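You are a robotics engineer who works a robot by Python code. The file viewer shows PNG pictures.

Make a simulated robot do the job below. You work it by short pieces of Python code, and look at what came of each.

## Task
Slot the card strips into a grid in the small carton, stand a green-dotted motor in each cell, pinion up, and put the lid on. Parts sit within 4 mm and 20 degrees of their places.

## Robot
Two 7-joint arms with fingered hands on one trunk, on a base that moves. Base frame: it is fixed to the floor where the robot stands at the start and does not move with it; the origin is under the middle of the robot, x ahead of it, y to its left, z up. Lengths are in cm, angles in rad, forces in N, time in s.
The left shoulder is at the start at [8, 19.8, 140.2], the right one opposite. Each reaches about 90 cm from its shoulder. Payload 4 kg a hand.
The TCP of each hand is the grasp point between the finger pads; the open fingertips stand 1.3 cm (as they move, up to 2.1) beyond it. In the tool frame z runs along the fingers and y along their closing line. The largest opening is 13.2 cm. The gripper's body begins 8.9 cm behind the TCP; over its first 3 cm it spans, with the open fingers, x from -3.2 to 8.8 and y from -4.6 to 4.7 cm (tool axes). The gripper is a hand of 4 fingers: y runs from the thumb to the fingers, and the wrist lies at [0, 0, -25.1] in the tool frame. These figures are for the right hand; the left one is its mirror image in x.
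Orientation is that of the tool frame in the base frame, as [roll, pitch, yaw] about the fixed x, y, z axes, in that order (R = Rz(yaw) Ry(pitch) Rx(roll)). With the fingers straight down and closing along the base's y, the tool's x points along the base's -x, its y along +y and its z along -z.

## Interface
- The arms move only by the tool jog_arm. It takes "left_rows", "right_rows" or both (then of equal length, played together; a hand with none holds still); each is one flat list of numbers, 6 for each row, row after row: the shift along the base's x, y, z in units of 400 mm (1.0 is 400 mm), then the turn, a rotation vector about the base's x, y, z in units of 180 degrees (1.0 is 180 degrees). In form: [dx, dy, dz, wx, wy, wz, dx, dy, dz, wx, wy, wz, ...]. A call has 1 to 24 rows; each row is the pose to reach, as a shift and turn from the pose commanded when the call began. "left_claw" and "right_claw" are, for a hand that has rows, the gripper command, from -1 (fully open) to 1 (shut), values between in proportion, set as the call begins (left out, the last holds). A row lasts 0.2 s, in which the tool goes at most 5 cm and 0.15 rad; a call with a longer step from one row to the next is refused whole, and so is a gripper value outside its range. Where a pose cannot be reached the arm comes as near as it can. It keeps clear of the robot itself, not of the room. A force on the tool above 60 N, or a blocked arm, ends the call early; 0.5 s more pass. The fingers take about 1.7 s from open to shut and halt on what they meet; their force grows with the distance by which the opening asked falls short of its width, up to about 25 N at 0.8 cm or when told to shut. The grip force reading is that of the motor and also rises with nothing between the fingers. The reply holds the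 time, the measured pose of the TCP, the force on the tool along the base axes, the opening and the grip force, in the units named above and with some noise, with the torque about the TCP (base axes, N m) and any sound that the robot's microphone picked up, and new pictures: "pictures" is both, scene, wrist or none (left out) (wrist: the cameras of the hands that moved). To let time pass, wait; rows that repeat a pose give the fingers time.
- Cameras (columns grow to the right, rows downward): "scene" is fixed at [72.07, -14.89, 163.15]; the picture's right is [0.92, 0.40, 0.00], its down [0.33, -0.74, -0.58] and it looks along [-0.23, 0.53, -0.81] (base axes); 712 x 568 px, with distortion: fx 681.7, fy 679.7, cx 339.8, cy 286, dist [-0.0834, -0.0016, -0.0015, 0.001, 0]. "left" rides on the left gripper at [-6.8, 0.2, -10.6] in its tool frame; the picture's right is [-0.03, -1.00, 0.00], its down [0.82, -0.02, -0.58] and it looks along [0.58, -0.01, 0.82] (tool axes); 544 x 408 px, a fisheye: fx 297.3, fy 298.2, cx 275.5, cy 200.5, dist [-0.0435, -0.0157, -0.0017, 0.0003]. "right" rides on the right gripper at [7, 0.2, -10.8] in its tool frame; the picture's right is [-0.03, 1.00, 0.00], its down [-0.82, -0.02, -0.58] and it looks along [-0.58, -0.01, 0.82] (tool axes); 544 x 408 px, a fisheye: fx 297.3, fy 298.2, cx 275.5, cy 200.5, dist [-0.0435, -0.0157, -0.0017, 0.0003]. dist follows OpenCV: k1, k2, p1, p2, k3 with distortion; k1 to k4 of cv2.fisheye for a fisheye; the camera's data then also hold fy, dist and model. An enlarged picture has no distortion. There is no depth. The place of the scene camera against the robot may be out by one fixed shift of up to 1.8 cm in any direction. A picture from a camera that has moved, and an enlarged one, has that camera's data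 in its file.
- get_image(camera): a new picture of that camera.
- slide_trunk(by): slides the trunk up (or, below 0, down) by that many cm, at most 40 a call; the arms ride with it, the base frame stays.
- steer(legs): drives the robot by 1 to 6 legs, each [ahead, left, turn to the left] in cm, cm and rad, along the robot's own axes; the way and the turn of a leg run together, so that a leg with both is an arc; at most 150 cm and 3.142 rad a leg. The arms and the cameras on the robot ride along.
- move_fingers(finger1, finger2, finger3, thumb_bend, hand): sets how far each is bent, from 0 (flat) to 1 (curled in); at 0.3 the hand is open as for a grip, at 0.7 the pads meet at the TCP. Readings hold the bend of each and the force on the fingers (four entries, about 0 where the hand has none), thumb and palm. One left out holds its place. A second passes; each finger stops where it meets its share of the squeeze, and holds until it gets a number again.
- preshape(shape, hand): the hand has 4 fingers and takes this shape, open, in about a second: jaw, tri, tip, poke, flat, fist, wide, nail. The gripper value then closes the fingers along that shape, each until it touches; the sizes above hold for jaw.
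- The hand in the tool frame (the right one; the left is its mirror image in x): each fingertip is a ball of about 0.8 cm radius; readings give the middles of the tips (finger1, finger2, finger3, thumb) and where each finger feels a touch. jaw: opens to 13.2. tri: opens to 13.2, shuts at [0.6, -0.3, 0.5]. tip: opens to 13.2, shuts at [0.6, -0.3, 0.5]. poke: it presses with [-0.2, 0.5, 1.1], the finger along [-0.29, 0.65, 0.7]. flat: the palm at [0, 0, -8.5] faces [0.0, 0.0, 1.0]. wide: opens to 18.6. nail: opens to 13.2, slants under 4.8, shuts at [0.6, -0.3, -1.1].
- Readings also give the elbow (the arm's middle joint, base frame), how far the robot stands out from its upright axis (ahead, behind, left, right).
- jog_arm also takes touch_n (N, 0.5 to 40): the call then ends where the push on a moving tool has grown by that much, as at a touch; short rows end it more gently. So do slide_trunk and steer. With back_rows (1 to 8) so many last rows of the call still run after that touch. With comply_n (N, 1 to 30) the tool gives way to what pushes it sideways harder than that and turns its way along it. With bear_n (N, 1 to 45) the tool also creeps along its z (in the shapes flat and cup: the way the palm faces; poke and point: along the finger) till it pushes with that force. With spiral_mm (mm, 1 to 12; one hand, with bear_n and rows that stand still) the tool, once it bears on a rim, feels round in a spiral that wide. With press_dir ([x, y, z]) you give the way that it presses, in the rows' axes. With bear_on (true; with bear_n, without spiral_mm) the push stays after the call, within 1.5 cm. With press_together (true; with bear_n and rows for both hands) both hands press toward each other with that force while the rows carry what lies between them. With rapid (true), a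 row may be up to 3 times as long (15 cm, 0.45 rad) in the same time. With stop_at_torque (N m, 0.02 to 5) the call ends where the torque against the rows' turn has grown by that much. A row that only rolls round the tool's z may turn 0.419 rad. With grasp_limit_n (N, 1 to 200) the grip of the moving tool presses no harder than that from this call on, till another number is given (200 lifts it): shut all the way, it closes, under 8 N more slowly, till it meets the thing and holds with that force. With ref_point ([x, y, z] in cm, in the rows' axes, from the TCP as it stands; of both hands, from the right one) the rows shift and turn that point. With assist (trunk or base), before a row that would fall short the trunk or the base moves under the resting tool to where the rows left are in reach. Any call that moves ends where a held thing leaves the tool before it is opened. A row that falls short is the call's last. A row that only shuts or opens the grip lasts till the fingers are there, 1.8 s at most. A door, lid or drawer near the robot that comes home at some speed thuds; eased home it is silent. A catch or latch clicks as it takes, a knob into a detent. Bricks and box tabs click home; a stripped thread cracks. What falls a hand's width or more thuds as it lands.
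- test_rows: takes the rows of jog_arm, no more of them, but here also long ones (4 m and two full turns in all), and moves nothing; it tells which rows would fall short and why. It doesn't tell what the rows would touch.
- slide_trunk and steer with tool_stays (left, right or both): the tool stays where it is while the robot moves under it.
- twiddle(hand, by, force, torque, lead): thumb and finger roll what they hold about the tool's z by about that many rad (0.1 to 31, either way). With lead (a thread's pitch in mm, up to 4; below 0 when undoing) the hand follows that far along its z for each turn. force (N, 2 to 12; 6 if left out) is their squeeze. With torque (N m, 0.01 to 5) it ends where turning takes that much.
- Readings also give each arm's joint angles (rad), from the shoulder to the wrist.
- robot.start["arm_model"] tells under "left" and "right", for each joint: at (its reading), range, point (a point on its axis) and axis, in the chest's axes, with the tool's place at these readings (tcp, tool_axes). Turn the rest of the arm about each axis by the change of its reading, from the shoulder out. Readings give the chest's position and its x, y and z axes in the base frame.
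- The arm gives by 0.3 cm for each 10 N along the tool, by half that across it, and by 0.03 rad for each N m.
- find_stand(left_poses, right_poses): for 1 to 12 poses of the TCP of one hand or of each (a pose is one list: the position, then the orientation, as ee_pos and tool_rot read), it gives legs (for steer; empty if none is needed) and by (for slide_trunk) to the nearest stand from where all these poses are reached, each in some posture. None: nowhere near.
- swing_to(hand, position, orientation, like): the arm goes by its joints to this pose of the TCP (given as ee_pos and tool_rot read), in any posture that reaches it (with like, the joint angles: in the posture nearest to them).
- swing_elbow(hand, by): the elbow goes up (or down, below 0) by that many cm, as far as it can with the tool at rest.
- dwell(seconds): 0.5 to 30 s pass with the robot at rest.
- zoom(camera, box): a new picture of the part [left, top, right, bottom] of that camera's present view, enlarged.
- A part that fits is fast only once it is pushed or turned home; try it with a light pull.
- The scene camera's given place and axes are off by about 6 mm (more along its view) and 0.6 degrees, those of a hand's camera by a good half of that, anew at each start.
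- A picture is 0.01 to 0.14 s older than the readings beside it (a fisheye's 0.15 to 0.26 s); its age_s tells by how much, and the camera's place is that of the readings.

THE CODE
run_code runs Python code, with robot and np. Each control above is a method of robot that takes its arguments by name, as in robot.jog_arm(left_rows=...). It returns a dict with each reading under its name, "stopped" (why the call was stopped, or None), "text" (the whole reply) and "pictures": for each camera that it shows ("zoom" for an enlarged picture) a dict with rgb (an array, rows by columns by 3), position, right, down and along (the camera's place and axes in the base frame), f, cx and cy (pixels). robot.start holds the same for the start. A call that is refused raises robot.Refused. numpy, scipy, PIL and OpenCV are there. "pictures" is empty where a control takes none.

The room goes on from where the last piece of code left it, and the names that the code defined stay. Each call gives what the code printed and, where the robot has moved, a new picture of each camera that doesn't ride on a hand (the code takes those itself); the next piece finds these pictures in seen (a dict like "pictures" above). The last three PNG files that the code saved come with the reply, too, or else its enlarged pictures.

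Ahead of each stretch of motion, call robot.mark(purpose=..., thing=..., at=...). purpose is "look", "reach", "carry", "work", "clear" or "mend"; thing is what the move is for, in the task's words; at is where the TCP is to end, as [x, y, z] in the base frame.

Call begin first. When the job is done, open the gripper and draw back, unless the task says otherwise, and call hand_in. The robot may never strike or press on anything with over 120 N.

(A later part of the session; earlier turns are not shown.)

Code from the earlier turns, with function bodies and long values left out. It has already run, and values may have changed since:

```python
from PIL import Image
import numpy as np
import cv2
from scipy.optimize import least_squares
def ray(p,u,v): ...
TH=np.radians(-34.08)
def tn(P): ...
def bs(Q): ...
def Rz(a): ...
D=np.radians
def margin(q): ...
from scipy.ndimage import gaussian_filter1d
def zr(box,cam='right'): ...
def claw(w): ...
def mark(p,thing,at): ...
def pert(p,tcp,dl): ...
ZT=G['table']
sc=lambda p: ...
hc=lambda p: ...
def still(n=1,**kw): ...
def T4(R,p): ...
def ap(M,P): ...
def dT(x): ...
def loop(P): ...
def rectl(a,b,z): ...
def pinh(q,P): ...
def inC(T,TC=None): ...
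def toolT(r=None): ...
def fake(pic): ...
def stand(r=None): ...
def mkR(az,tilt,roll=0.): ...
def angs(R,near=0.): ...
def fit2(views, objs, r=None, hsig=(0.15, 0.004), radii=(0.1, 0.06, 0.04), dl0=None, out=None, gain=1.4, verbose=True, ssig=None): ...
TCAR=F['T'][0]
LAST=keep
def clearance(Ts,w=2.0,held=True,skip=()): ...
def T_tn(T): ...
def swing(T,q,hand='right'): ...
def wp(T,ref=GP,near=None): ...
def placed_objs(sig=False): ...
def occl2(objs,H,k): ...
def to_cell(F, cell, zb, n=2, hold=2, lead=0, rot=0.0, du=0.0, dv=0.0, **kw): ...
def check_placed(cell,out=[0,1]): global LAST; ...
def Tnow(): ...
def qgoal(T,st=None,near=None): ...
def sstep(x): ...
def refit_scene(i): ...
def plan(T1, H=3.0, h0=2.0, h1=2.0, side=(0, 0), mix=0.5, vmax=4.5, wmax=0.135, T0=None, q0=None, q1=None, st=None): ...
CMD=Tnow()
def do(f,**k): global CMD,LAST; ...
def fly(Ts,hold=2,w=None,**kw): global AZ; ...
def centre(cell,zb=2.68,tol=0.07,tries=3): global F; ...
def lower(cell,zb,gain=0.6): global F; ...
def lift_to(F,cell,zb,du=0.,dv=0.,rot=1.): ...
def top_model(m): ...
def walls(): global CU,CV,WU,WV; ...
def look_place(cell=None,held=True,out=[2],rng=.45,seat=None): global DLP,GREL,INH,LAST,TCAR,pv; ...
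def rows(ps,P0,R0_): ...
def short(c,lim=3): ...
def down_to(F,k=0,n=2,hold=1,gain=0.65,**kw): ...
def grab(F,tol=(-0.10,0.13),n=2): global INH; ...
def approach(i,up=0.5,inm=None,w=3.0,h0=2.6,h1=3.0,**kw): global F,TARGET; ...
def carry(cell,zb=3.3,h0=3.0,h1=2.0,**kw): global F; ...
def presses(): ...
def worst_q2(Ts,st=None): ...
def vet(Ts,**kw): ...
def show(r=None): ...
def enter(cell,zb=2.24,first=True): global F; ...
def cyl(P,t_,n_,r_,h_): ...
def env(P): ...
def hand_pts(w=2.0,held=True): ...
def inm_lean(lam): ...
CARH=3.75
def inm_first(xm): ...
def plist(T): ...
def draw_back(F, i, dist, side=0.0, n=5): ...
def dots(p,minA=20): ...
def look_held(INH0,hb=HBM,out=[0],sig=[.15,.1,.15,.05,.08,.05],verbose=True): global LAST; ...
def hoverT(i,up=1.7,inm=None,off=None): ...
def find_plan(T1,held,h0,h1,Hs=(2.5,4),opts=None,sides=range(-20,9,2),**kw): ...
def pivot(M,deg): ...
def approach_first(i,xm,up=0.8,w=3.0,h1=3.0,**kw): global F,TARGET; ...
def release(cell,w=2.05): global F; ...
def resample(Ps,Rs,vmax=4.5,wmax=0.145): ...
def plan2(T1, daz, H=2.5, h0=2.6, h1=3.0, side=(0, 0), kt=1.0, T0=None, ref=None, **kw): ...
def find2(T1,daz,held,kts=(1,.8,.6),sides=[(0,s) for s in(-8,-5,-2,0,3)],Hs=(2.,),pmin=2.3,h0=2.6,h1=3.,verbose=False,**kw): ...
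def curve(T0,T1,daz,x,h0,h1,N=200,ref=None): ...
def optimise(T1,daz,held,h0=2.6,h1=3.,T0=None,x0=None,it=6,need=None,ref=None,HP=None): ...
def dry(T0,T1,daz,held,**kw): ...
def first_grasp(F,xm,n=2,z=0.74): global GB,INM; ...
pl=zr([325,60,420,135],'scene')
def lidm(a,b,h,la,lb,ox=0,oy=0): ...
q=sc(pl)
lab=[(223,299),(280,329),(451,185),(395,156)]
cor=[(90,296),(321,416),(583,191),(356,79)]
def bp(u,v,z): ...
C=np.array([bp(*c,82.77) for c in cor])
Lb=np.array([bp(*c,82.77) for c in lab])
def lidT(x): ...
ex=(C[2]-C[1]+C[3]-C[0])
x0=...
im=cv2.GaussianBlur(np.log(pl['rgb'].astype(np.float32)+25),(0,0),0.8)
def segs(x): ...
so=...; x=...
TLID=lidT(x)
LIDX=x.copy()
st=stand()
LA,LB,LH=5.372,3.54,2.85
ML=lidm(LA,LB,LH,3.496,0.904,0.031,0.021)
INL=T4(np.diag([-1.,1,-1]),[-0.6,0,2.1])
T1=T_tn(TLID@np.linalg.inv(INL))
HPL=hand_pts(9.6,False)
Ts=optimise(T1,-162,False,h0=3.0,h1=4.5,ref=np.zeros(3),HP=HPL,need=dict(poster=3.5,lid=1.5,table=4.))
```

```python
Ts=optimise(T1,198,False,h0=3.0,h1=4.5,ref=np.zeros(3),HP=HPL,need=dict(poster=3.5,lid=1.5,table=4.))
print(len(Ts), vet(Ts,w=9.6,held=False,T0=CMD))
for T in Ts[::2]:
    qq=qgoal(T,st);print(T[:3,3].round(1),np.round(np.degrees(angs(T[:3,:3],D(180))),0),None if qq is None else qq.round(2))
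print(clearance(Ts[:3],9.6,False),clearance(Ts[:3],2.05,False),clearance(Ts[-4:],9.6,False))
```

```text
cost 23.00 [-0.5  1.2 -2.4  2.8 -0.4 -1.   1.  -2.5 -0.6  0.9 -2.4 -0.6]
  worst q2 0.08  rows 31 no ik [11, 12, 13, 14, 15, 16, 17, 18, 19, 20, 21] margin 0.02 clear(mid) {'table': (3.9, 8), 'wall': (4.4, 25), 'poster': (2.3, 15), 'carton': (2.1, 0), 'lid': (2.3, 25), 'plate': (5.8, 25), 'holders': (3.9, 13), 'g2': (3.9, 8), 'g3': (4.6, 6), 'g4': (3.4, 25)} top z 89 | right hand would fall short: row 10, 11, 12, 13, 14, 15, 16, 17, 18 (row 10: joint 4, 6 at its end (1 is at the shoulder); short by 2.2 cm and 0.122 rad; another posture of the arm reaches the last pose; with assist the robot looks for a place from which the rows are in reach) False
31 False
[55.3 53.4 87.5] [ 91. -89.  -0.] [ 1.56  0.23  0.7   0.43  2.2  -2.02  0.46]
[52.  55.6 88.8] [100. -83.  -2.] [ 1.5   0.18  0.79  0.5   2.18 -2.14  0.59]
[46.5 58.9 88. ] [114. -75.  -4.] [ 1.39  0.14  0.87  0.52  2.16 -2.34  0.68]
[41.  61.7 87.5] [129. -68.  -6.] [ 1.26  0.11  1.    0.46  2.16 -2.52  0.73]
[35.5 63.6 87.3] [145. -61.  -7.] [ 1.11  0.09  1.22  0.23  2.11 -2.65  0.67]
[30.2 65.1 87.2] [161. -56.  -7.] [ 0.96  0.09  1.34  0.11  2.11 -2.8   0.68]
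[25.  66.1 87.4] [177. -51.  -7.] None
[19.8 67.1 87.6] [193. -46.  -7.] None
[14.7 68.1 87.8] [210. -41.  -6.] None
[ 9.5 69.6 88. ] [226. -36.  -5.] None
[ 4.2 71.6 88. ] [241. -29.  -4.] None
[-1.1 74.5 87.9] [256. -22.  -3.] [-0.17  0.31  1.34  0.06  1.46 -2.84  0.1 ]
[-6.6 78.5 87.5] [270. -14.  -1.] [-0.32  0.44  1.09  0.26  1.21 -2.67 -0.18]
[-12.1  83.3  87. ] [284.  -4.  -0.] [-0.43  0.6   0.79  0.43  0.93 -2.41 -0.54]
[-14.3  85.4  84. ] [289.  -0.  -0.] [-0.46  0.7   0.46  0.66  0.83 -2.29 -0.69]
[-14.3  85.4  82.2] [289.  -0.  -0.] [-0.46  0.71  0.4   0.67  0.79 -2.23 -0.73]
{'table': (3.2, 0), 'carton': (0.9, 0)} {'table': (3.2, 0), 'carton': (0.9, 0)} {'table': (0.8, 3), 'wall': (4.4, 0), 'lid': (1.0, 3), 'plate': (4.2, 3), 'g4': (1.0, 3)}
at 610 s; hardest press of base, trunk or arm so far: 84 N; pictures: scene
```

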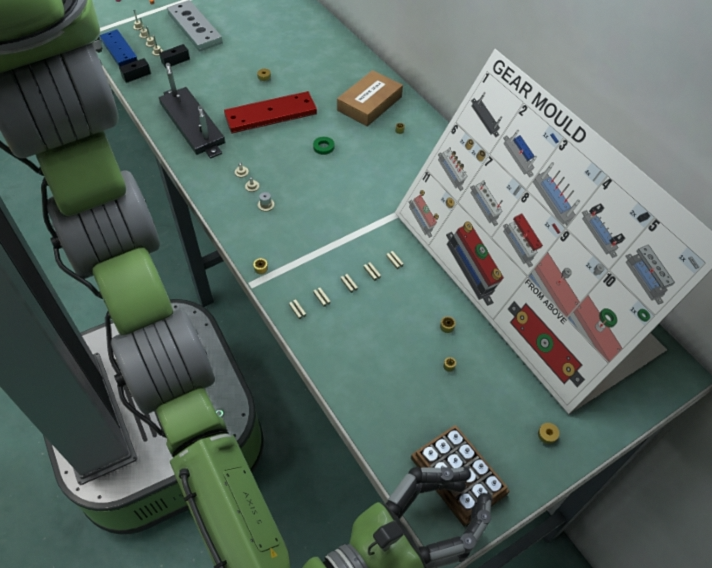

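```python
best=[]
for x0 in ([0,0,5,3,3,0,0,-4,15,8,0,0],[0,0,5,3,3,0,-8,-4,13,6,4,0],[0,0,6,3,5,0,4,-4,17,9,-3,0]):
    Ts=optimise(T1,198,False,h0=3.0,h1=4.5,ref=np.zeros(3),HP=HPL,need=dict(poster=3.5,lid=1.5,table=4.),x0=np.array(x0,float))
    ok=vet(Ts,w=9.6,held=False,T0=CMD);best.append((ok,Ts))
for ok,Ts in best:
    if ok:
        for T in Ts[::2]:
            qq=qgoal(T,st);print(T[:3,3].round(1),np.round(np.degrees(angs(T[:3,:3],D(180))),0),None if qq is None else qq.round(2))
        break
```

```text
cost 5.31 [-3.5 -1.7 -0.6  1.9  2.9 -0.7  3.2  2.6  6.5  0.3 -9.2 -1.5]
  worst q2 -0.46  rows 30 no ik [] margin 0.08 clear(mid) {'table': (4.4, 24), 'wall': (4.4, 24), 'poster': (3.7, 14), 'carton': (2.4, 0), 'lid': (2.2, 24), 'plate': (5.7, 24), 'holders': (5.6, 12), 'g4': (3.3, 24)} top z 91 | every row is in reach True
  cost 97.89 [ 1.3  1.7  2.   3.4  5.4 -0.3 -7.2 -5.1 11.7  5.4  6.1 -0.5]
  worst q2 0.04  rows 36 no ik [13, 14, 15, 16, 17, 18, 19, 20, 21, 22, 23, 24, 25, 26, 27] margin 0.04 clear(mid) {'table': (4.6, 30), 'wall': (4.5, 30), 'poster': (0.3, 19), 'carton': (3.4, 0), 'lid': (2.3, 30), 'plate': (5.8, 30), 'g4': (3.5, 30)} top z 93 | right hand would fall short: row 10, 11, 12, 13, 14, 15, 16, 17, 18, 19 (row 10: joint 4, 6 at its end (1 is at the shoulder); short by 2.5 cm and 0.157 rad; another posture of the arm reaches the last pose; with assist the robot looks for a place from which the rows are in reach) False
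  cost 5.21 [ -2.8  -2.4  -0.9   2.4   2.1  -0.6   2.9   2.2   4.9  -0.8 -10.3  -1.6]
  worst q2 -0.43  rows 29 no ik [] margin 0.10 clear(mid) {'table': (4.6, 23), 'wall': (4.5, 23), 'poster': (3.5, 14), 'carton': (2.2, 0), 'lid': (2.3, 23), 'plate': (5.8, 23), 'holders': (4.7, 12), 'g4': (3.4, 23)} top z 90 | every row is in reach True
[55.3 53.4 87.5] [ 91. -89.  -0.] [ 1.56  0.23  0.69  0.43  2.2  -2.02  0.46]
[52.4 54.8 89.3] [100. -84.  -4.] [ 1.52  0.19  0.8   0.47  2.2  -2.17  0.57]
[47.8 56.9 89.4] [114. -76.  -9.] [ 1.44  0.17  0.84  0.56  2.23 -2.4   0.67]
[42.9 59.  89.6] [128. -68. -15.] [ 1.33  0.07  1.15  0.35  2.17 -2.53  0.58]
[37.6 61.3 89.8] [143. -59. -20.] [ 1.2  -0.05  1.34  0.35  2.13 -2.63  0.53]
[31.9 63.6 90. ] [160. -49. -24.] [ 1.05 -0.19  1.45  0.49  2.11 -2.71  0.51]
[25.6 65.9 90.4] [177. -39. -27.] [ 0.86 -0.34  1.54  0.65  2.03 -2.73  0.45]
[18.8 68.2 90.8] [195. -28. -27.] [ 0.63 -0.43  1.56  0.82  1.91 -2.74  0.41]
[12.1 70.6 90.9] [212. -19. -23.] [ 0.37 -0.39  1.55  0.87  1.79 -2.77  0.4 ]
[ 6.1 73.2 90.5] [228. -13. -18.] [ 0.12 -0.26  1.53  0.76  1.62 -2.75  0.31]
[ 0.5 76.1 89.8] [244.  -9. -13.] [-0.08 -0.05  1.42  0.62  1.44 -2.7   0.14]
[-4.7 79.2 88.8] [260.  -5.  -8.] [-0.24  0.18  1.33  0.37  1.14 -2.48 -0.21]
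[-9.8 82.4 87.7] [275.  -2.  -4.] [-0.36  0.44  0.94  0.5   1.03 -2.46 -0.39]
[-14.2  85.4  85.8] [289.  -0.  -0.] [-0.45  0.7   0.5   0.65  0.87 -2.35 -0.65]
[-14.3  85.4  82.8] [289.   0.  -0.] [-0.46  0.69  0.47  0.62  0.79 -2.23 -0.73]
at 610 s; hardest press of base, trunk or arm so far: 84 N; pictures: scene
```

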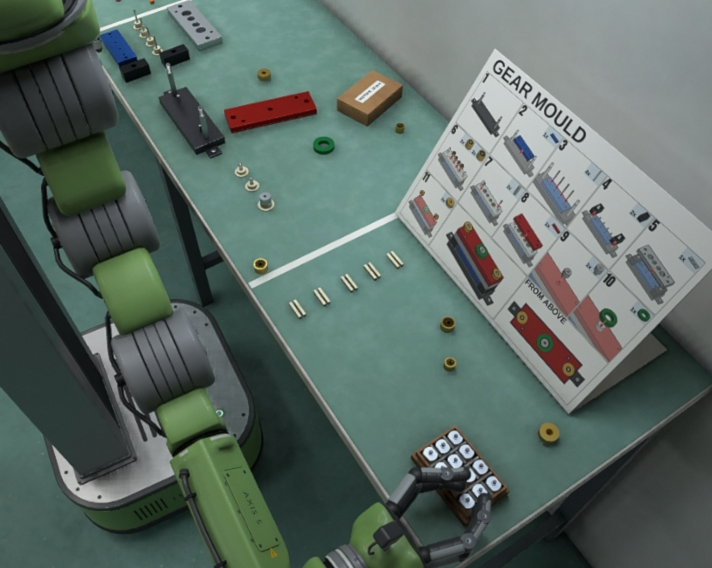

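```python
def fly2(Ts,split,hold=2,kw1=None,kw2=None):
    Ts=Ts+[Ts[-1]]*hold
    for part,kw in ((Ts[:split],kw1 or {}),(Ts[split:],kw2 or {})):
        r=do(robot.jog_arm,right_rows=rows([(T[:3,3],T[:3,:3]) for T in part],CMD[:3,3],CMD[:3,:3]),pictures='none',**kw)
        if r['stopped']: print(r['text']);raise RuntimeError(r['stopped'])
    return r
Ts=best[2][1]
mark('reach','lid',T1[:3,3]);fly2(Ts,8,kw2=dict(right_claw=claw(9.6)))
ph=zr([150,10,400,260]);pw=robot.get_image(camera='right')['pictures']['right'];Image.fromarray(pw['rgb']).resize((1088,816)).save('w.png')
keep=LAST;LAST=fake(ph)
F=fit2([(ph,'h')],[dict(m=ML,T=TLID,sig=[0,0,0,0,0,0])],hsig=(.5,.5,.3,.008,.008,.008),dl0=np.r_[bs([-0.1,-0.45,0.15]),0,0,0],radii=(0.3,0.15,0.06,0.04),out=[0]);LAST=keep
print(inC(F['T'][0],F['tool']),tn(F['dl'][:3]),np.degrees(F['dl'][3:]))
```

```text
t=612.1 stop None | P [38.63 61.23 89.27] ang [137.9 -66.6 -20.5] F [-0.3  0.3 -0.5] w 2.03 ff [0.0, 0.0, 0.0, 0.0, 0.1, 0.1] q [ 1.24  0.06  0.94  0.7   2.38 -2.73  0.74] []
t=617.4 stop None | P [-14.34  85.52  82.12] ang [-70.9   0.1   0.1] F [ 0.5 -0.4 -0.2] w 9.54 ff [0.0, 0.0, 0.1, 0.0, 0.1, 0.0] q [-0.46  0.79  0.14  0.92  0.86 -2.33 -0.67] []
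  fit (view,obj,n,median px): [(0, 0, 310, 0.12)]
(array([-1.145,  0.128,  2.139]), array([-178.69,   -0.07,  179.73])) [ 0.228 -0.577  0.091] [-0.206 -1.076 -0.166]
at 617 s; hardest press of base, trunk or arm so far: 84 N; pictures: scene, w.png, z1.png
```

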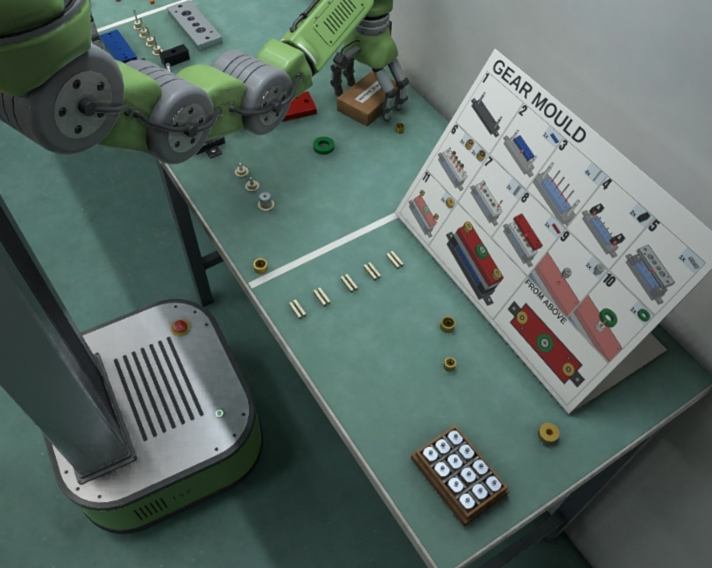

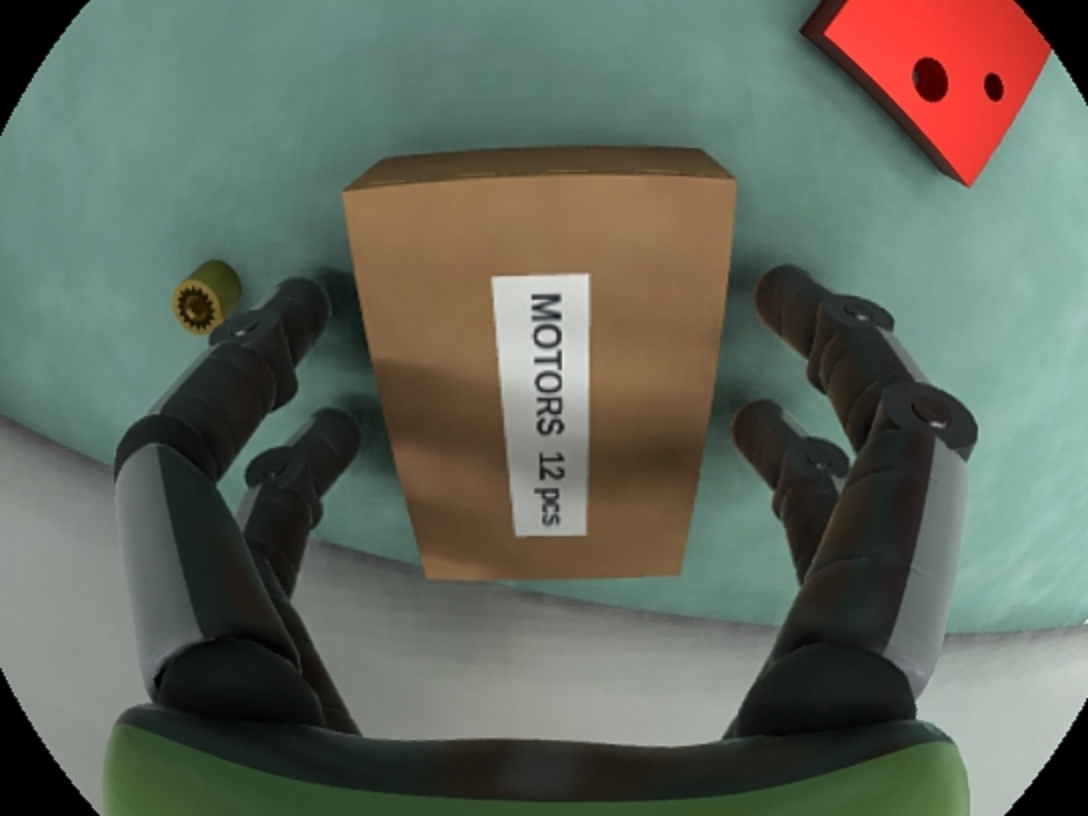

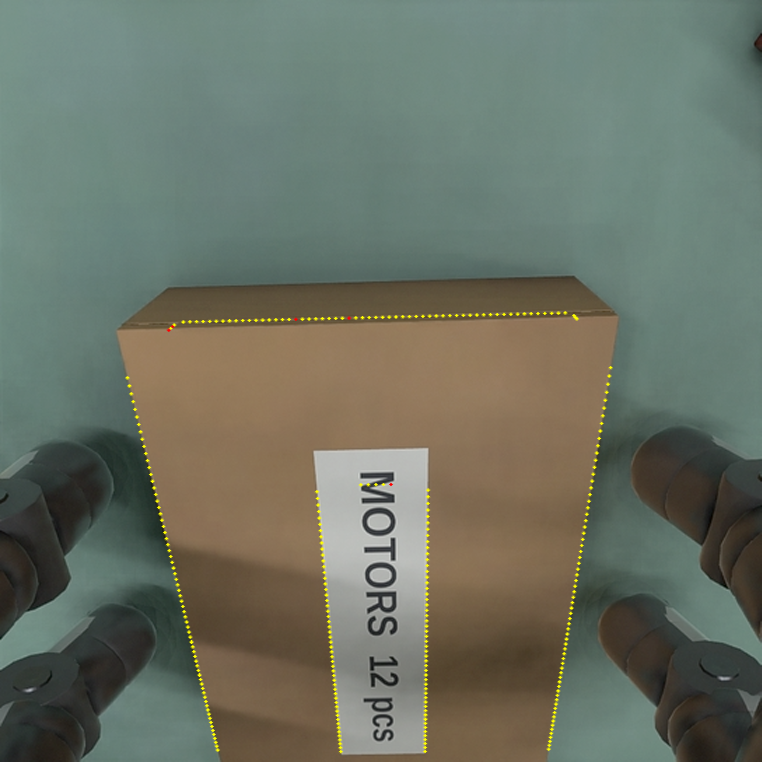

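```python
ph=zr([150,55,400,305]);keep=LAST;LAST=fake(ph)
Fs=[fit2([(ph,'h')],[dict(m=ML,T=TLID,sig=[0,0,0,0,0,0])],hsig=(.5,.5,.3,.008,.008,.008),dl0=np.r_[bs([-0.1,dn,0.15]),0,0,0],radii=(0.3,0.15,0.06,0.04),out=[0]) for dn in (-0.2,0.2,0.0)];LAST=keep
for F in Fs: print(inC(F['T'][0],F['tool']),tn(F['dl'][:3]),np.degrees(F['dl'][3:]),F['sd'][:6])
```

```text
fit (view,obj,n,median px): [(0, 0, 532, 0.25)]
  fit (view,obj,n,median px): [(0, 0, 532, 0.25)]
  fit (view,obj,n,median px): [(0, 0, 532, 0.25)]
(array([-0.546,  0.108,  2.151]), array([-179.2 ,   -0.22,  179.69])) [ 0.036 -0.016  0.101] [ 0.066 -0.618 -0.197] [0.001 0.002 0.004 0.001 0.002 0.   ]
(array([-0.546,  0.108,  2.15 ]), array([-179.2 ,   -0.22,  179.69])) [ 0.036 -0.016  0.101] [ 0.067 -0.617 -0.197] [0.001 0.002 0.004 0.001 0.002 0.   ]
(array([-0.546,  0.108,  2.151]), array([-179.2 ,   -0.22,  179.69])) [ 0.036 -0.016  0.101] [ 0.066 -0.617 -0.196] [0.001 0.002 0.004 0.001 0.002 0.   ]
at 617 s; hardest press of base, trunk or arm so far: 84 N; pictures: z1.png
```

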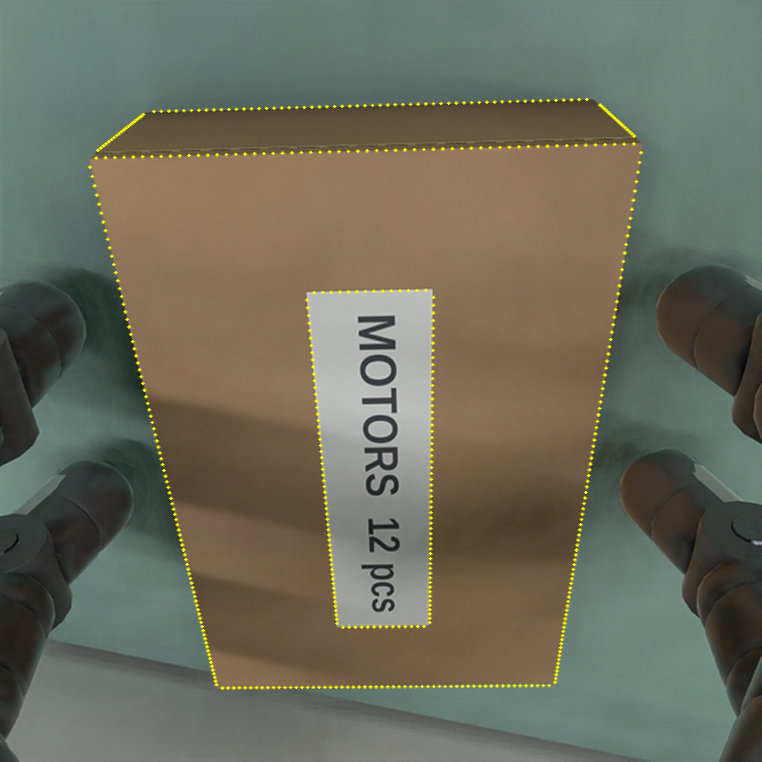

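```python
def withR(q): q=dict(q);q['_R']=np.array([q['right'],q['down'],q['along']]).T;return q
def edge_meas(pic,uv,rad,blur=0.8):
    im=cv2.GaussianBlur(pic['rgb'].astype(np.float32),(0,0),blur);t=uv[-1]-uv[0];t/=np.linalg.norm(t);n=np.array([-t[1],t[0]]);ss=np.linspace(-rad,rad,81);pos=(uv[:,None]+ss[None,:,None]*n).astype(np.float32);dn=(0.5*n).astype(np.float32)
    g=np.linalg.norm(cv2.remap(im,*np.moveaxis(pos+dn,2,0),cv2.INTER_CUBIC)-cv2.remap(im,*np.moveaxis(pos-dn,2,0),cv2.INTER_CUBIC),axis=2);j=gaussian_filter1d(g,2,axis=1).argmax(1);return uv+ss[j][:,None]*n,n
Tc=np.array(fake(ph)['right_ee_pos']);qs_=withR(sc(pl));qh0=hc(ph)
def segs2(x):
    a,b,h,la,lb,lz=x[3:9];T=lidT(x);qh=withR(pert(qh0,Tc,x[9:]));f=np.linspace(.08,.92,20)[:,None]
    top=rectl(a,b,h)+rectl(la,lb,h+lz)
    Es=top+[((-a,-b,0),(a,-b,0)),((-a,-b,0),(-a,b,0)),((-a,b,.1),(-a,b,h-.3)),((a,-b,.1),(a,-b,h-.3)),((-a,-b,.1),(-a,-b,h-.3))]
    Eh=top+[((-a,-b,0),(-a,b,0)),((-a,b,.1),(-a,b,h-.3)),((-a,-b,.1),(-a,-b,h-.3))]
    return [(k,pinh(q,ap(T,np.array(p)*(1-f)+np.array(r)*f))) for k,q,E in ((0,qs_,Es),(1,qh,Eh)) for p,r in E]
x=np.r_[LIDX[:3],LA,LB,LH,3.496,.904,0.0,F['dl']];sg=np.r_[[1]*8,.03,.3,.3,.3,.004,.004,.004];xp=x.copy();xp[9:]=0
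for rad in (2.5,1.8,1.5):
    M=[edge_meas((pl,ph)[k],uv,rad) for k,uv in segs2(x)]
    so=least_squares(lambda x:np.concatenate([(uv-m)@n*0.7 for (k,uv),(m,n) in zip(segs2(x),M)]+[(x-xp)/sg]),x,loss='soft_l1',f_scale=.5,x_scale=sg);x=so.x
print(x[:9].round(3),tn(x[9:12]),np.degrees(x[12:]));print((so.fun[:-15]/0.7).reshape(-1,20).mean(1).round(2))
Tt=T4(np.eye(3),Tc)@dT(x[9:])@T4(np.eye(3),-Tc)@toolT(fake(ph));print(inC(lidT(x),Tt))
```

```text
[35.973 79.21   1.309  5.375  3.547  2.864  3.489  0.898  0.028] [ 0.047 -0.024  0.133] [ 0.193 -0.132 -0.181]
[-0.07  0.06 -0.1  -0.08 -0.08 -0.13 -0.05  0.01 -0.22 -0.12 -0.2  -0.04  0.55 -0.02  0.03 -0.07  0.09 -0.02  0.09  0.11  0.02 -0.08  0.15 -0.02]
(array([-0.554,  0.097,  2.184]), array([-179.71,   -0.22,  179.73]))
at 617 s; hardest press of base, trunk or arm so far: 84 N; pictures: none, as the robot has not moved
```

```python
LA,LB,LH=5.375,3.547,2.864;TLID=lidT(x)
ML=dict(E=rectl(LA,LB,LH)+rectl(LA,LB,0.)+[((sx*LA,sy*LB,0.1),(sx*LA,sy*LB,LH-.3)) for sx in(1,-1) for sy in (1,-1)]+rectl(3.489,.898,LH+.028),B=[((0,0,LH/2),(LA,LB,LH/2))])
INL=np.linalg.inv(Tt)@TLID;HBL=[150,55,400,305]
still(3,right_claw=1.0,grasp_limit_n=10,pictures='none')
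def look_lid():
    global LAST,INL
    p=zr(HBL);keep=LAST;LAST=fake(p)
    try: F=fit2([(p,'h')],[dict(m=ML,T=toolT()@INL,sig=[.15,.15,.15,.02,.02,.02],held=True)],hsig=(1e-4,1e-5),radii=(0.2,0.1,0.05,0.035),out=[0])
    finally: LAST=keep
    INL=np.linalg.inv(F['tool'])@F['T'][0];print('  lid in hand',*inC(F['T'][0],F['tool']));return F
F=look_lid();print(LAST['text'])
```

```text
t=620.0 stop None | P [-14.34  85.53  82.1 ] ang [-70.9   0.    0.1] F [-0.1  0.7 -0.1] w 6.61 ff [8.6, 7.8, 8.5, 0.0, 8.0, 0.1] q [-0.46  0.79  0.14  0.92  0.86 -2.33 -0.67] []
  fit (view,obj,n,median px): [(0, 0, 534, 0.11)]
  lid in hand [-0.651  0.039  2.105] [-179.32   -0.72  179.52]
clock: 620.0
left_ee_pos: [-23.36, 71.29, 86.07]
left_tool_rot: [-3.14, -0.001, -2.245]
left_force: [0.3, 0.1, -0.2]
left_mean force: [0.09, 0.02, -0.05]
left_ft_torque: [0.0, 0.01, 0.02]
left_grip_width: 13.16
left_gripper_force: 0.0
left_shape: jaw
left_bend: [0.3, 0.3, 0.3, 0.3]
left_finger forces: [0.1, 0.0, 0.0, 0.0, 0.1, 0.0]
left_fingertips: [[-1.76, 7.44, 0.41], [1.85, 7.43, 0.51], [1.85, -7.41, 0.43], [-1.76, -7.44, 0.47]]
left_joint angles: [1.253, -0.887, 1.566, 1.375, 1.871, 2.834, 2.189]
left_elbow: [-7.62, 47.17, 100.29]
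right_ee_pos: [36.05, 78.87, 82.1]
right_tool_rot: [-3.139, 0.0, -1.833]
right_force: [0.3, 0.7, -0.1]
right_mean force: [-0.04, 0.05, 0.18]
right_ft_torque: [-0.01, -0.01, 0.01]
right_grip_width: 6.61
right_gripper_force: 10.2
right_shape: jaw
right_bend: [0.5, 0.5, 0.5, 0.5]
right_finger forces: [8.6, 7.8, 8.5, 0.0, 8.0, 0.1]
right_fingertips: [[1.74, 4.02, 0.54], [-1.82, 4.12, 0.56], [-1.87, -4.06, 0.47], [1.78, -4.06, 0.47]]
right_touch: [[1.77, 3.59, 0.5], [-1.82, 3.68, 0.52], [-1.8, -3.53, 0.53], [1.82, -3.54, 0.5]]
right_joint angles: [-0.456, 0.789, 0.14, 0.915, 0.857, -2.328, -0.667]
right_elbow: [29.34, 48.98, 102.61]
right joints allow a turn about the tool's z of: [3.84, -2.269]
trunk travel left (down, up): [-62.7, 21.3]
robot x, y, heading: [3.07, 28.03, 0.901]
stands out: [65.7, 27.5, 55.7, 28.7]
chest position: [2.91, 28.52, 121.76]
chest axes: [[0.6235, 0.7818, -0.0019], [-0.7818, 0.6235, -0.0012], [0.0003, 0.0022, 1.0]]
hardest press of base, trunk or arm so far: 84 N
stops so far: 3
at 620 s; hardest press of base, trunk or arm so far: 84 N; pictures: scene, z1.png
```

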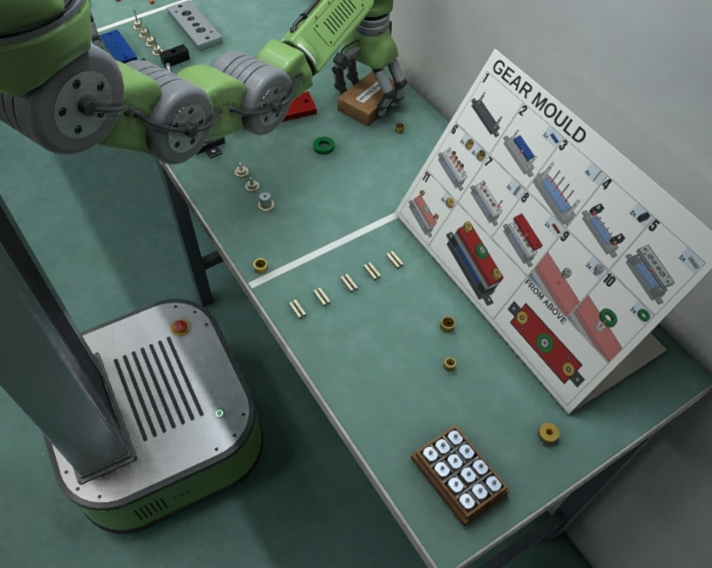

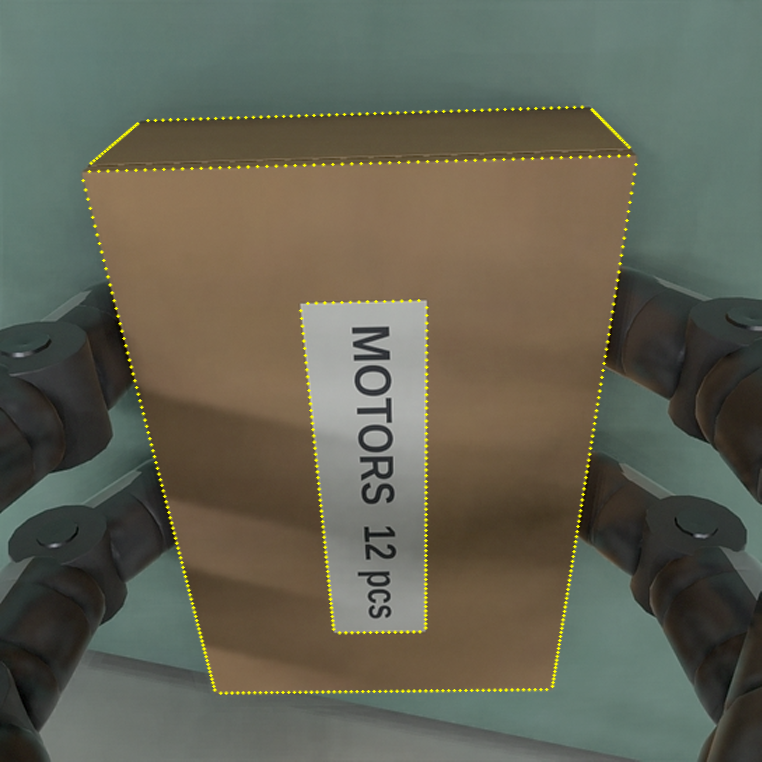

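```python
LIDON=False;print(CARH)
lp=np.array([(*ap(INL,[sx*LA,sy*LB,z]),0.) for sx in np.linspace(-1,1,7) for sy in np.linspace(-1,1,5) for z in (0,LH) if z==0 or max(abs(sx),abs(sy))==1])
HPC=np.vstack([hand_pts(6.7,False),lp])
def lidgoal(z,du=0,dv=0): return TCAR@T4(np.eye(3),[du,dv,z])
T1=T_tn(lidgoal(3.3)@np.linalg.inv(INL));T1[:3,3]+=[0.2,0.15,0.15];print(T1[:3,3],np.degrees(angs(T1[:3,:3],D(180))))
def clr(Ts,HP):
    out={}
    for i,T in enumerate(Ts):
        for k,v in env(ap(T,HP[:,:3])).items():
            m=(v-HP[:,3]).min()
            if m<out.get(k,(6,))[0]: out[k]=(round(float(m),1),i)
    return out
best=[]
for x0 in (None,np.array([0,0,0,0,3,0,0,0,0,0,-5,0.])):
    Ts=optimise(T1,-107,False,h0=4.0,h1=3.0,ref=np.zeros(3),HP=HPC,need=dict(poster=3.5,table=3.5,carton=2.),x0=x0)
    ok=vet(Ts,w=6.7,held=False,T0=CMD);print('   with lid',clr(Ts[3:-4],HPC));best.append((ok,Ts))
for ok,Ts in best:
    if ok:
        for T in Ts:
            qq=qgoal(T,st);print(T[:3,3].round(1),np.round(np.degrees(angs(T[:3,:3],D(180))),0),None if qq is None else qq.round(2),clr([T],HPC))
        break
```

```text
3.75
[50.729 55.92  85.489] [181.594   0.725   0.672]
  cost 3.30 [-3.9  1.3  2.2 -3.6 10.   0.6  0.2 -1.8  5.8  0.7 -1.9  1.7]
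  worst q2 -0.48  rows 23 no ik [] margin 0.06 clear(mid) {'table': (5.9, 0), 'poster': (5.9, 7), 'carton': (3.5, 17), 'g4': (5.0, 0)} top z 97 | every row is in reach True
   with lid {'poster': (3.4, 5), 'carton': (3.5, 15)}
  cost 3.32 [-4.   2.   1.8 -3.6  9.   2.2  0.8 -1.3  3.   1.9 -6.4  1.1]
  worst q2 -0.45  rows 23 no ik [] margin 0.07 clear(mid) {'carton': (3.4, 17), 'g4': (5.0, 0)} top z 97 | every row is in reach True
   with lid {'poster': (3.1, 4), 'carton': (2.9, 15)}
[-14.3  85.4  83.4] [289.   0.  -0.] [-0.46  0.71  0.4   0.7   0.83 -2.29 -0.69] {'table': (1.3, 0), 'wall': (3.0, 0), 'plate': (4.0, 0), 'g4': (2.7, 0)}
[-14.2  85.4  85.4] [289.   0.   0.] [-0.45  0.68  0.58  0.56  0.83 -2.28 -0.69] {'table': (3.3, 0), 'wall': (3.0, 0), 'plate': (4.5, 0), 'g4': (3.8, 0)}
[-12.3  83.9  87.4] [285.   2.   0.] [-0.44  0.49  0.86  0.54  0.86 -2.35 -0.6 ] {'table': (5.2, 0), 'wall': (4.5, 0), 'plate': (5.3, 0), 'g4': (4.6, 0)}
[-9.2 81.7 89.3] [278.   5.   1.] [-0.41  0.24  1.18  0.54  0.85 -2.38 -0.49] {}
[-6.  79.5 91.1] [271.   9.   2.] [-0.38  0.04  1.32  0.69  0.9  -2.49 -0.33] {}
[-2.6 77.5 92.9] [264.  11.   2.] [-0.34 -0.1   1.39  0.88  0.98 -2.63 -0.16] {}
[ 1.  75.8 94.6] [257.  14.   1.] [-0.29 -0.24  1.47  1.    1.02 -2.71 -0.05] {'poster': (4.7, 0)}
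[ 4.8 74.4 96. ] [250.  16.   0.] [-0.21 -0.36  1.57  1.05  1.01 -2.7  -0.01] {'poster': (3.6, 0)}
[ 8.9 73.5 97. ] [243.  17.  -2.] [-0.1  -0.42  1.61  1.11  1.04 -2.72  0.02] {'poster': (3.4, 0)}
[13.2 73.  97.4] [237.  17.  -4.] [ 0.03 -0.41  1.57  1.18  1.14 -2.77  0.08] {'poster': (3.6, 0)}
[17.5 72.4 97.1] [232.  16.  -7.] [ 0.16 -0.39  1.55  1.18  1.2  -2.77  0.08] {'poster': (4.0, 0)}
[21.7 71.6 96.5] [226.  14.  -8.] [ 0.28 -0.39  1.57  1.12  1.19 -2.71  0.03] {'poster': (4.5, 0)}
[25.7 70.4 95.6] [221.  13.  -9.] [ 0.4  -0.36  1.56  1.07  1.2  -2.69  0.01] {'poster': (5.2, 0)}
[29.6 68.8 94.6] [215.  11.  -8.] [ 0.5  -0.32  1.54  1.02  1.2  -2.68 -0.  ] {}
[33.4 67.  93.6] [209.   9.  -8.] [ 0.59 -0.27  1.51  0.96  1.2  -2.68 -0.01] {}
[37.  64.9 92.6] [204.   7.  -6.] [ 0.68 -0.21  1.46  0.91  1.19 -2.68 -0.  ] {}
[40.6 62.7 91.5] [198.   5.  -5.] [ 0.76 -0.16  1.48  0.77  1.11 -2.6  -0.07] {'carton': (6.0, 0)}
[44.1 60.5 90.5] [192.   4.  -3.] [ 0.84 -0.06  1.39  0.72  1.09 -2.61 -0.05] {'carton': (4.5, 0)}
[47.5 58.1 89.4] [187.   2.  -1.] [ 0.91  0.04  1.36  0.59  1.01 -2.54 -0.09] {'carton': (3.5, 0)}
[50.  56.4 88.6] [183.   1.   0.] [ 0.96  0.14  1.26  0.55  0.99 -2.52 -0.09] {'carton': (2.8, 0)}
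[50.7 55.9 87.2] [182.   1.   1.] [ 0.97  0.16  1.22  0.54  0.94 -2.47 -0.12] {'table': (5.2, 0), 'carton': (1.4, 0)}
[50.7 55.9 86.1] [182.   1.   1.] [ 0.97  0.15  1.23  0.5   0.89 -2.4  -0.17] {'table': (4.1, 0), 'carton': (0.3, 0)}
[50.7 55.9 85.5] [182.   1.   1.] [ 0.97  0.15  1.2   0.54  0.89 -2.4  -0.17] {'table': (3.5, 0), 'carton': (-0.3, 0)}
at 620 s; hardest press of base, trunk or arm so far: 84 N; pictures: scene
```

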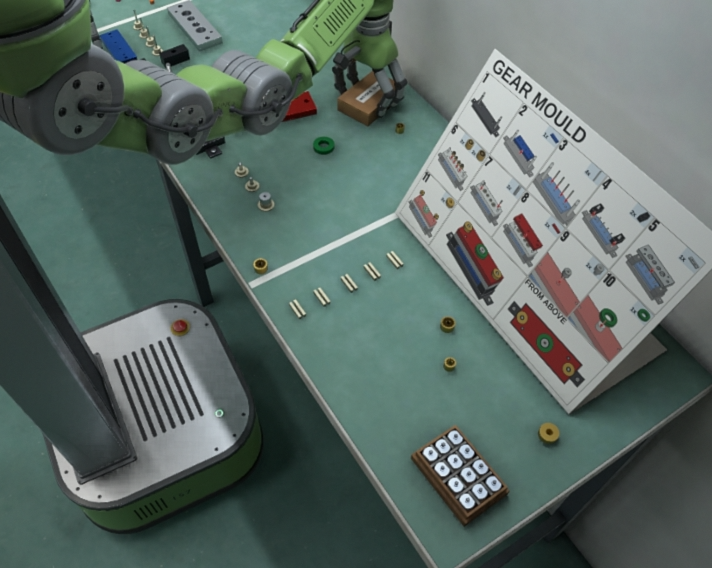

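```python
pc=zr([400,420,520,530],'scene');qc=withR(sc(pc));print(pc['rgb'].shape)
def carT(x): return TCAR@T4(Rz(x[2]),[x[0],x[1],0])
def segs3(x):
    A,B,zl,a,b,zr_=x[3:];f=np.linspace(.08,.92,25)[:,None]
    E=[((-a,-b,zr_),(a,-b,zr_)),((a,-b,zr_),(a,b,zr_)),((a,b,zr_),(-a,b,zr_)),((-a,b,zr_),(-a,-b,zr_)),((-A,-B,zl),(A,-B,zl)),((A,-B,zl),(A,B,zl)),((-A,-B,0),(A,-B,0)),((A,-B,0),(A,B,0)),((-A,-B,.1),(-A,-B,zl-.1)),((A,B,.1),(A,B,zl-.1))]
    return [pinh(qc,ap(carT(x),np.array(p)*(1-f)+np.array(r)*f)) for p,r in E]
x=np.r_[0,0,0,5.37,3.54,1.32,5.01,3.2,2.53];xp=x.copy();sg=np.r_[1,1,1,.05,.05,.03,.05,.05,.02]
for rad in (2.5,1.8):
    M=[edge_meas(pc,uv,rad) for uv in segs3(x)]
    so=least_squares(lambda x:np.concatenate([(uv-m)@n*.5 for uv,(m,n) in zip(segs3(x),M)]+[(x-xp)/sg]),x,loss='soft_l1',f_scale=.5,x_scale=sg);x=so.x
print(x.round(3),np.degrees(x[2]),(so.fun[:-9]*2).reshape(-1,25).mean(1).round(2))
im=cv2.resize(pc['rgb'],None,fx=1.6,fy=1.6,interpolation=cv2.INTER_CUBIC)
for uv in segs3(x):
    for u,w in uv: cv2.circle(im,(int((u*1.6+.3)*16),int((w*1.6+.3)*16)),14,(255,255,0),-1,cv2.LINE_AA,4)
Image.fromarray(im).save('z1.png')
```

```text
(571, 712, 3)
[0.006 0.006 0.001 5.357 3.561 1.337 5.026 3.214 2.529] 0.047029652857519366 [-0.16  0.2   0.16 -0.33 -0.21  1.09  0.13 -0.64 -0.32 -0.5 ]
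at 620 s; hardest press of base, trunk or arm so far: 84 N; pictures: z1.png
```

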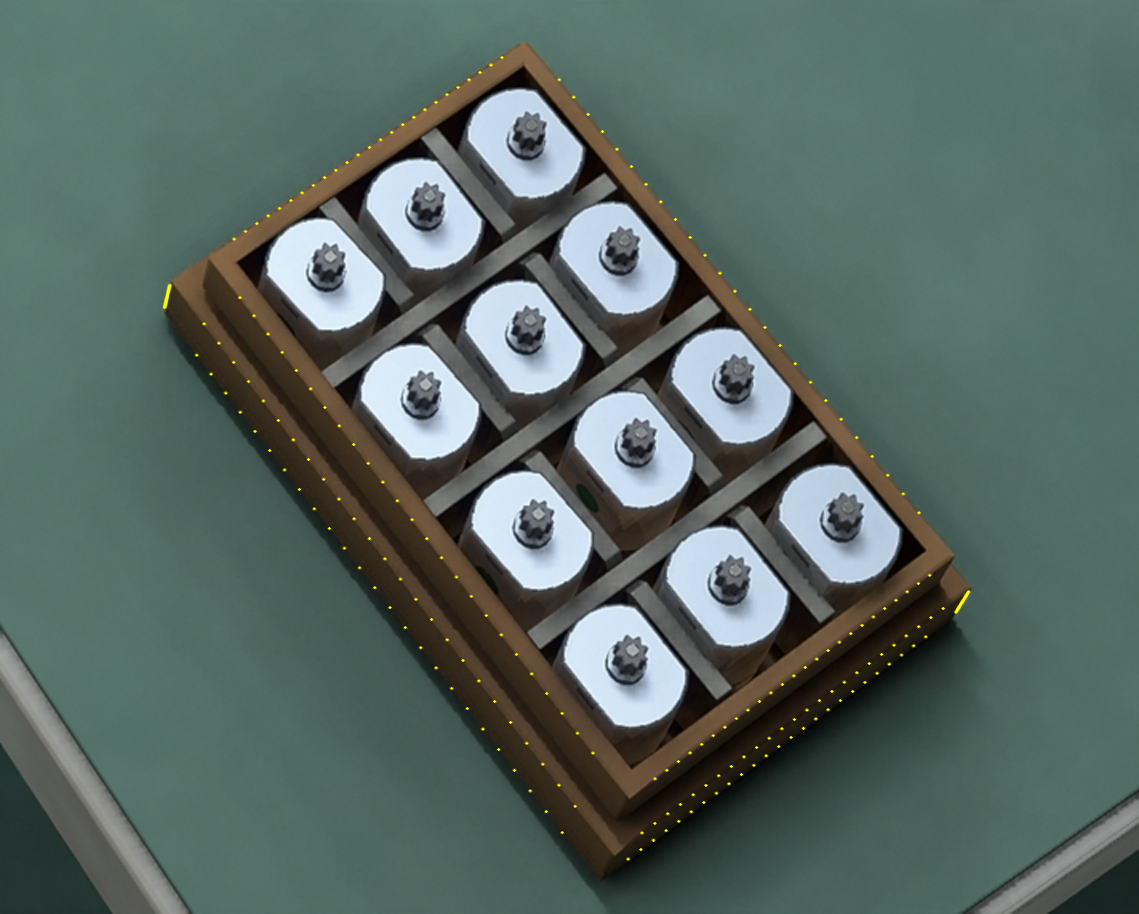

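```python
TCAR=carT(np.r_[x[:3]*.7])
CA,CB,CZ=5.372,3.548,1.33
MCL=dict(E=rectl(5.02,3.21,2.53)+rectl(CA,CB,CZ)+rectl(CA,CB,0.)+rectl(5.02,3.21,CZ)+[((sx*CA,sy*CB,0.1),(sx*CA,sy*CB,CZ-.05)) for sx in(1,-1) for sy in (1,-1)],B=[((0,0,CZ/2),(CA,CB,CZ/2)),((0,0,1.265),(5.02,3.21,1.265))])
Ts=best[0][1]
mark('carry','lid',T1[:3,3]-[0,0,2.0]);fly(Ts)
ps=zr([400,410,530,530],'scene');ph=zr([160,20,390,250]);Image.fromarray(ps['rgb']).save('s.png');Image.fromarray(ph['rgb']).save('h.png')
```

```text
t=625.5 stop None | P [50.66 55.87 85.6 ] ang [-178.6    0.8    0.4] F [ 0.1 -0.  -0.1] w 6.6 ff [8.4, 7.8, 8.5, 0.0, 7.7, 0.1] q [ 0.98  0.15  1.13  0.63  0.92 -2.44 -0.15] []
at 626 s; hardest press of base, trunk or arm so far: 84 N; pictures: scene, s.png, h.png
```

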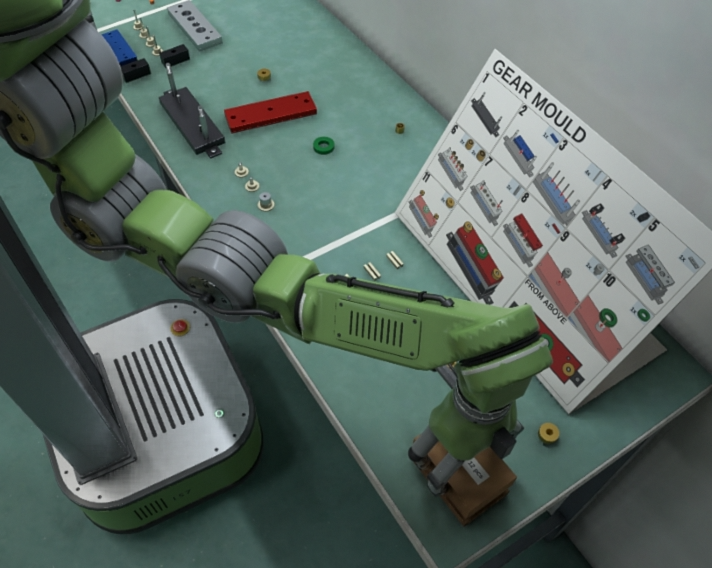

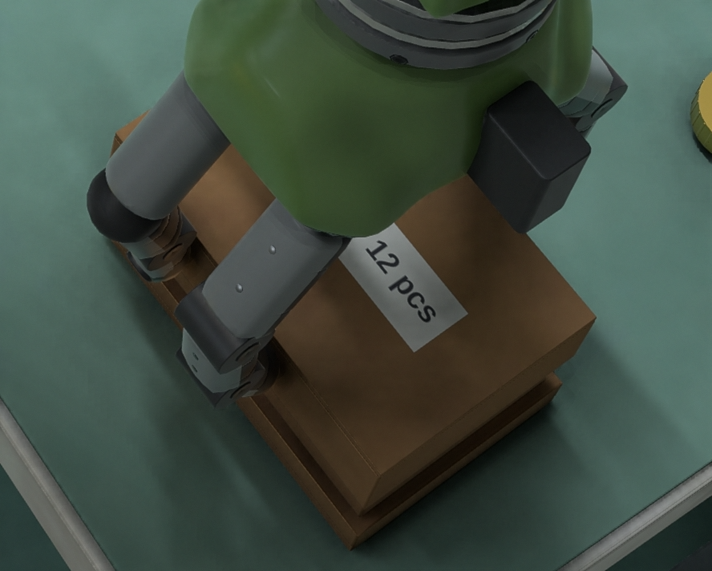

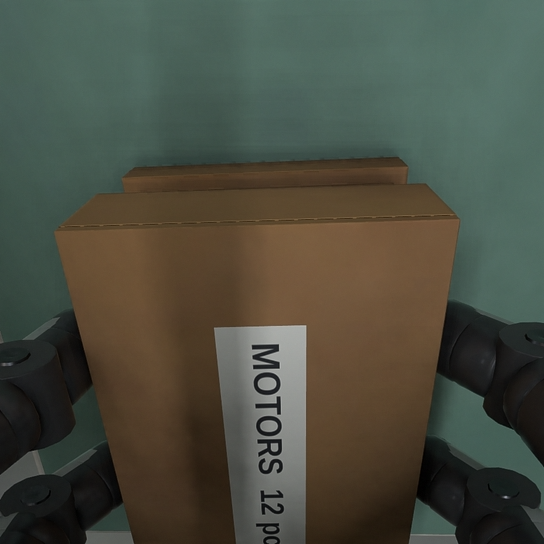

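```python
DLL=np.r_[bs([-0.2,-0.15,-0.1]),0,0,0]
def look_cover(csig=[.02,.02,0,0,0,.003],out=[1,2],radii=(0.15,0.08,0.05,0.035),dl0=None):
    global LAST,INL,DLL,F
    p0=zr(HBL);p1=zr([185,20,365,200]);p2=zr([420,435,525,530],'scene');keep=LAST;LAST=fake(p1)
    try: F=fit2([(p0,'h'),(p1,'h'),(p2,'s')],[dict(m=MCL,T=TCAR,sig=csig),dict(m=ML,T=toolT()@INL,sig=[.05,.05,.05,.008,.008,.005],held=True)],hsig=(.3,.3,.3,.004,.004,.006),dl0=DLL if dl0 is None else dl0,radii=radii,out=out)
    finally: LAST=keep
    INL=np.linalg.inv(F['tool'])@F['T'][1];DLL=F['dl'];F['b'],F['e']=inC(F['T'][1],F['T'][0])
    print('  carton moved',*inC(F['T'][0]),'| lid in hand',*inC(F['T'][1],F['tool']),'dl',tn(DLL[:3]),np.degrees(tn(DLL[3:])));print('  ==> lid vs carton',F['b'],F['e']);return F
F=look_cover(radii=(0.3,0.15,0.08,0.05,0.035));print(F['sd'])
```

```text
fit (view,obj,n,median px): [(0, 0, 70, 0.19), (0, 1, 534, 0.16), (1, 0, 70, 0.18), (1, 1, 264, 0.18), (2, 0, 300, 0.14), (2, 1, 223, 0.49)]
  carton moved [0.004 0.01  0.   ] [0.   0.   0.06] | lid in hand [-0.678  0.054  2.136] [-179.31   -0.76  179.5 ] dl [-0.251  0.225 -0.871] [ 0.22  -0.955  0.071]
  ==> lid vs carton [-0.234  0.31   2.418] [ 0.17 -0.96 -0.15]
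[0.003 0.005 0.017 0.002 0.002 0.001 0.001 0.003 0.    0.    0.    0.001 0.002 0.003 0.003 0.001 0.    0.   ]
at 626 s; hardest press of base, trunk or arm so far: 84 N; pictures: z1.png, z2.png
```

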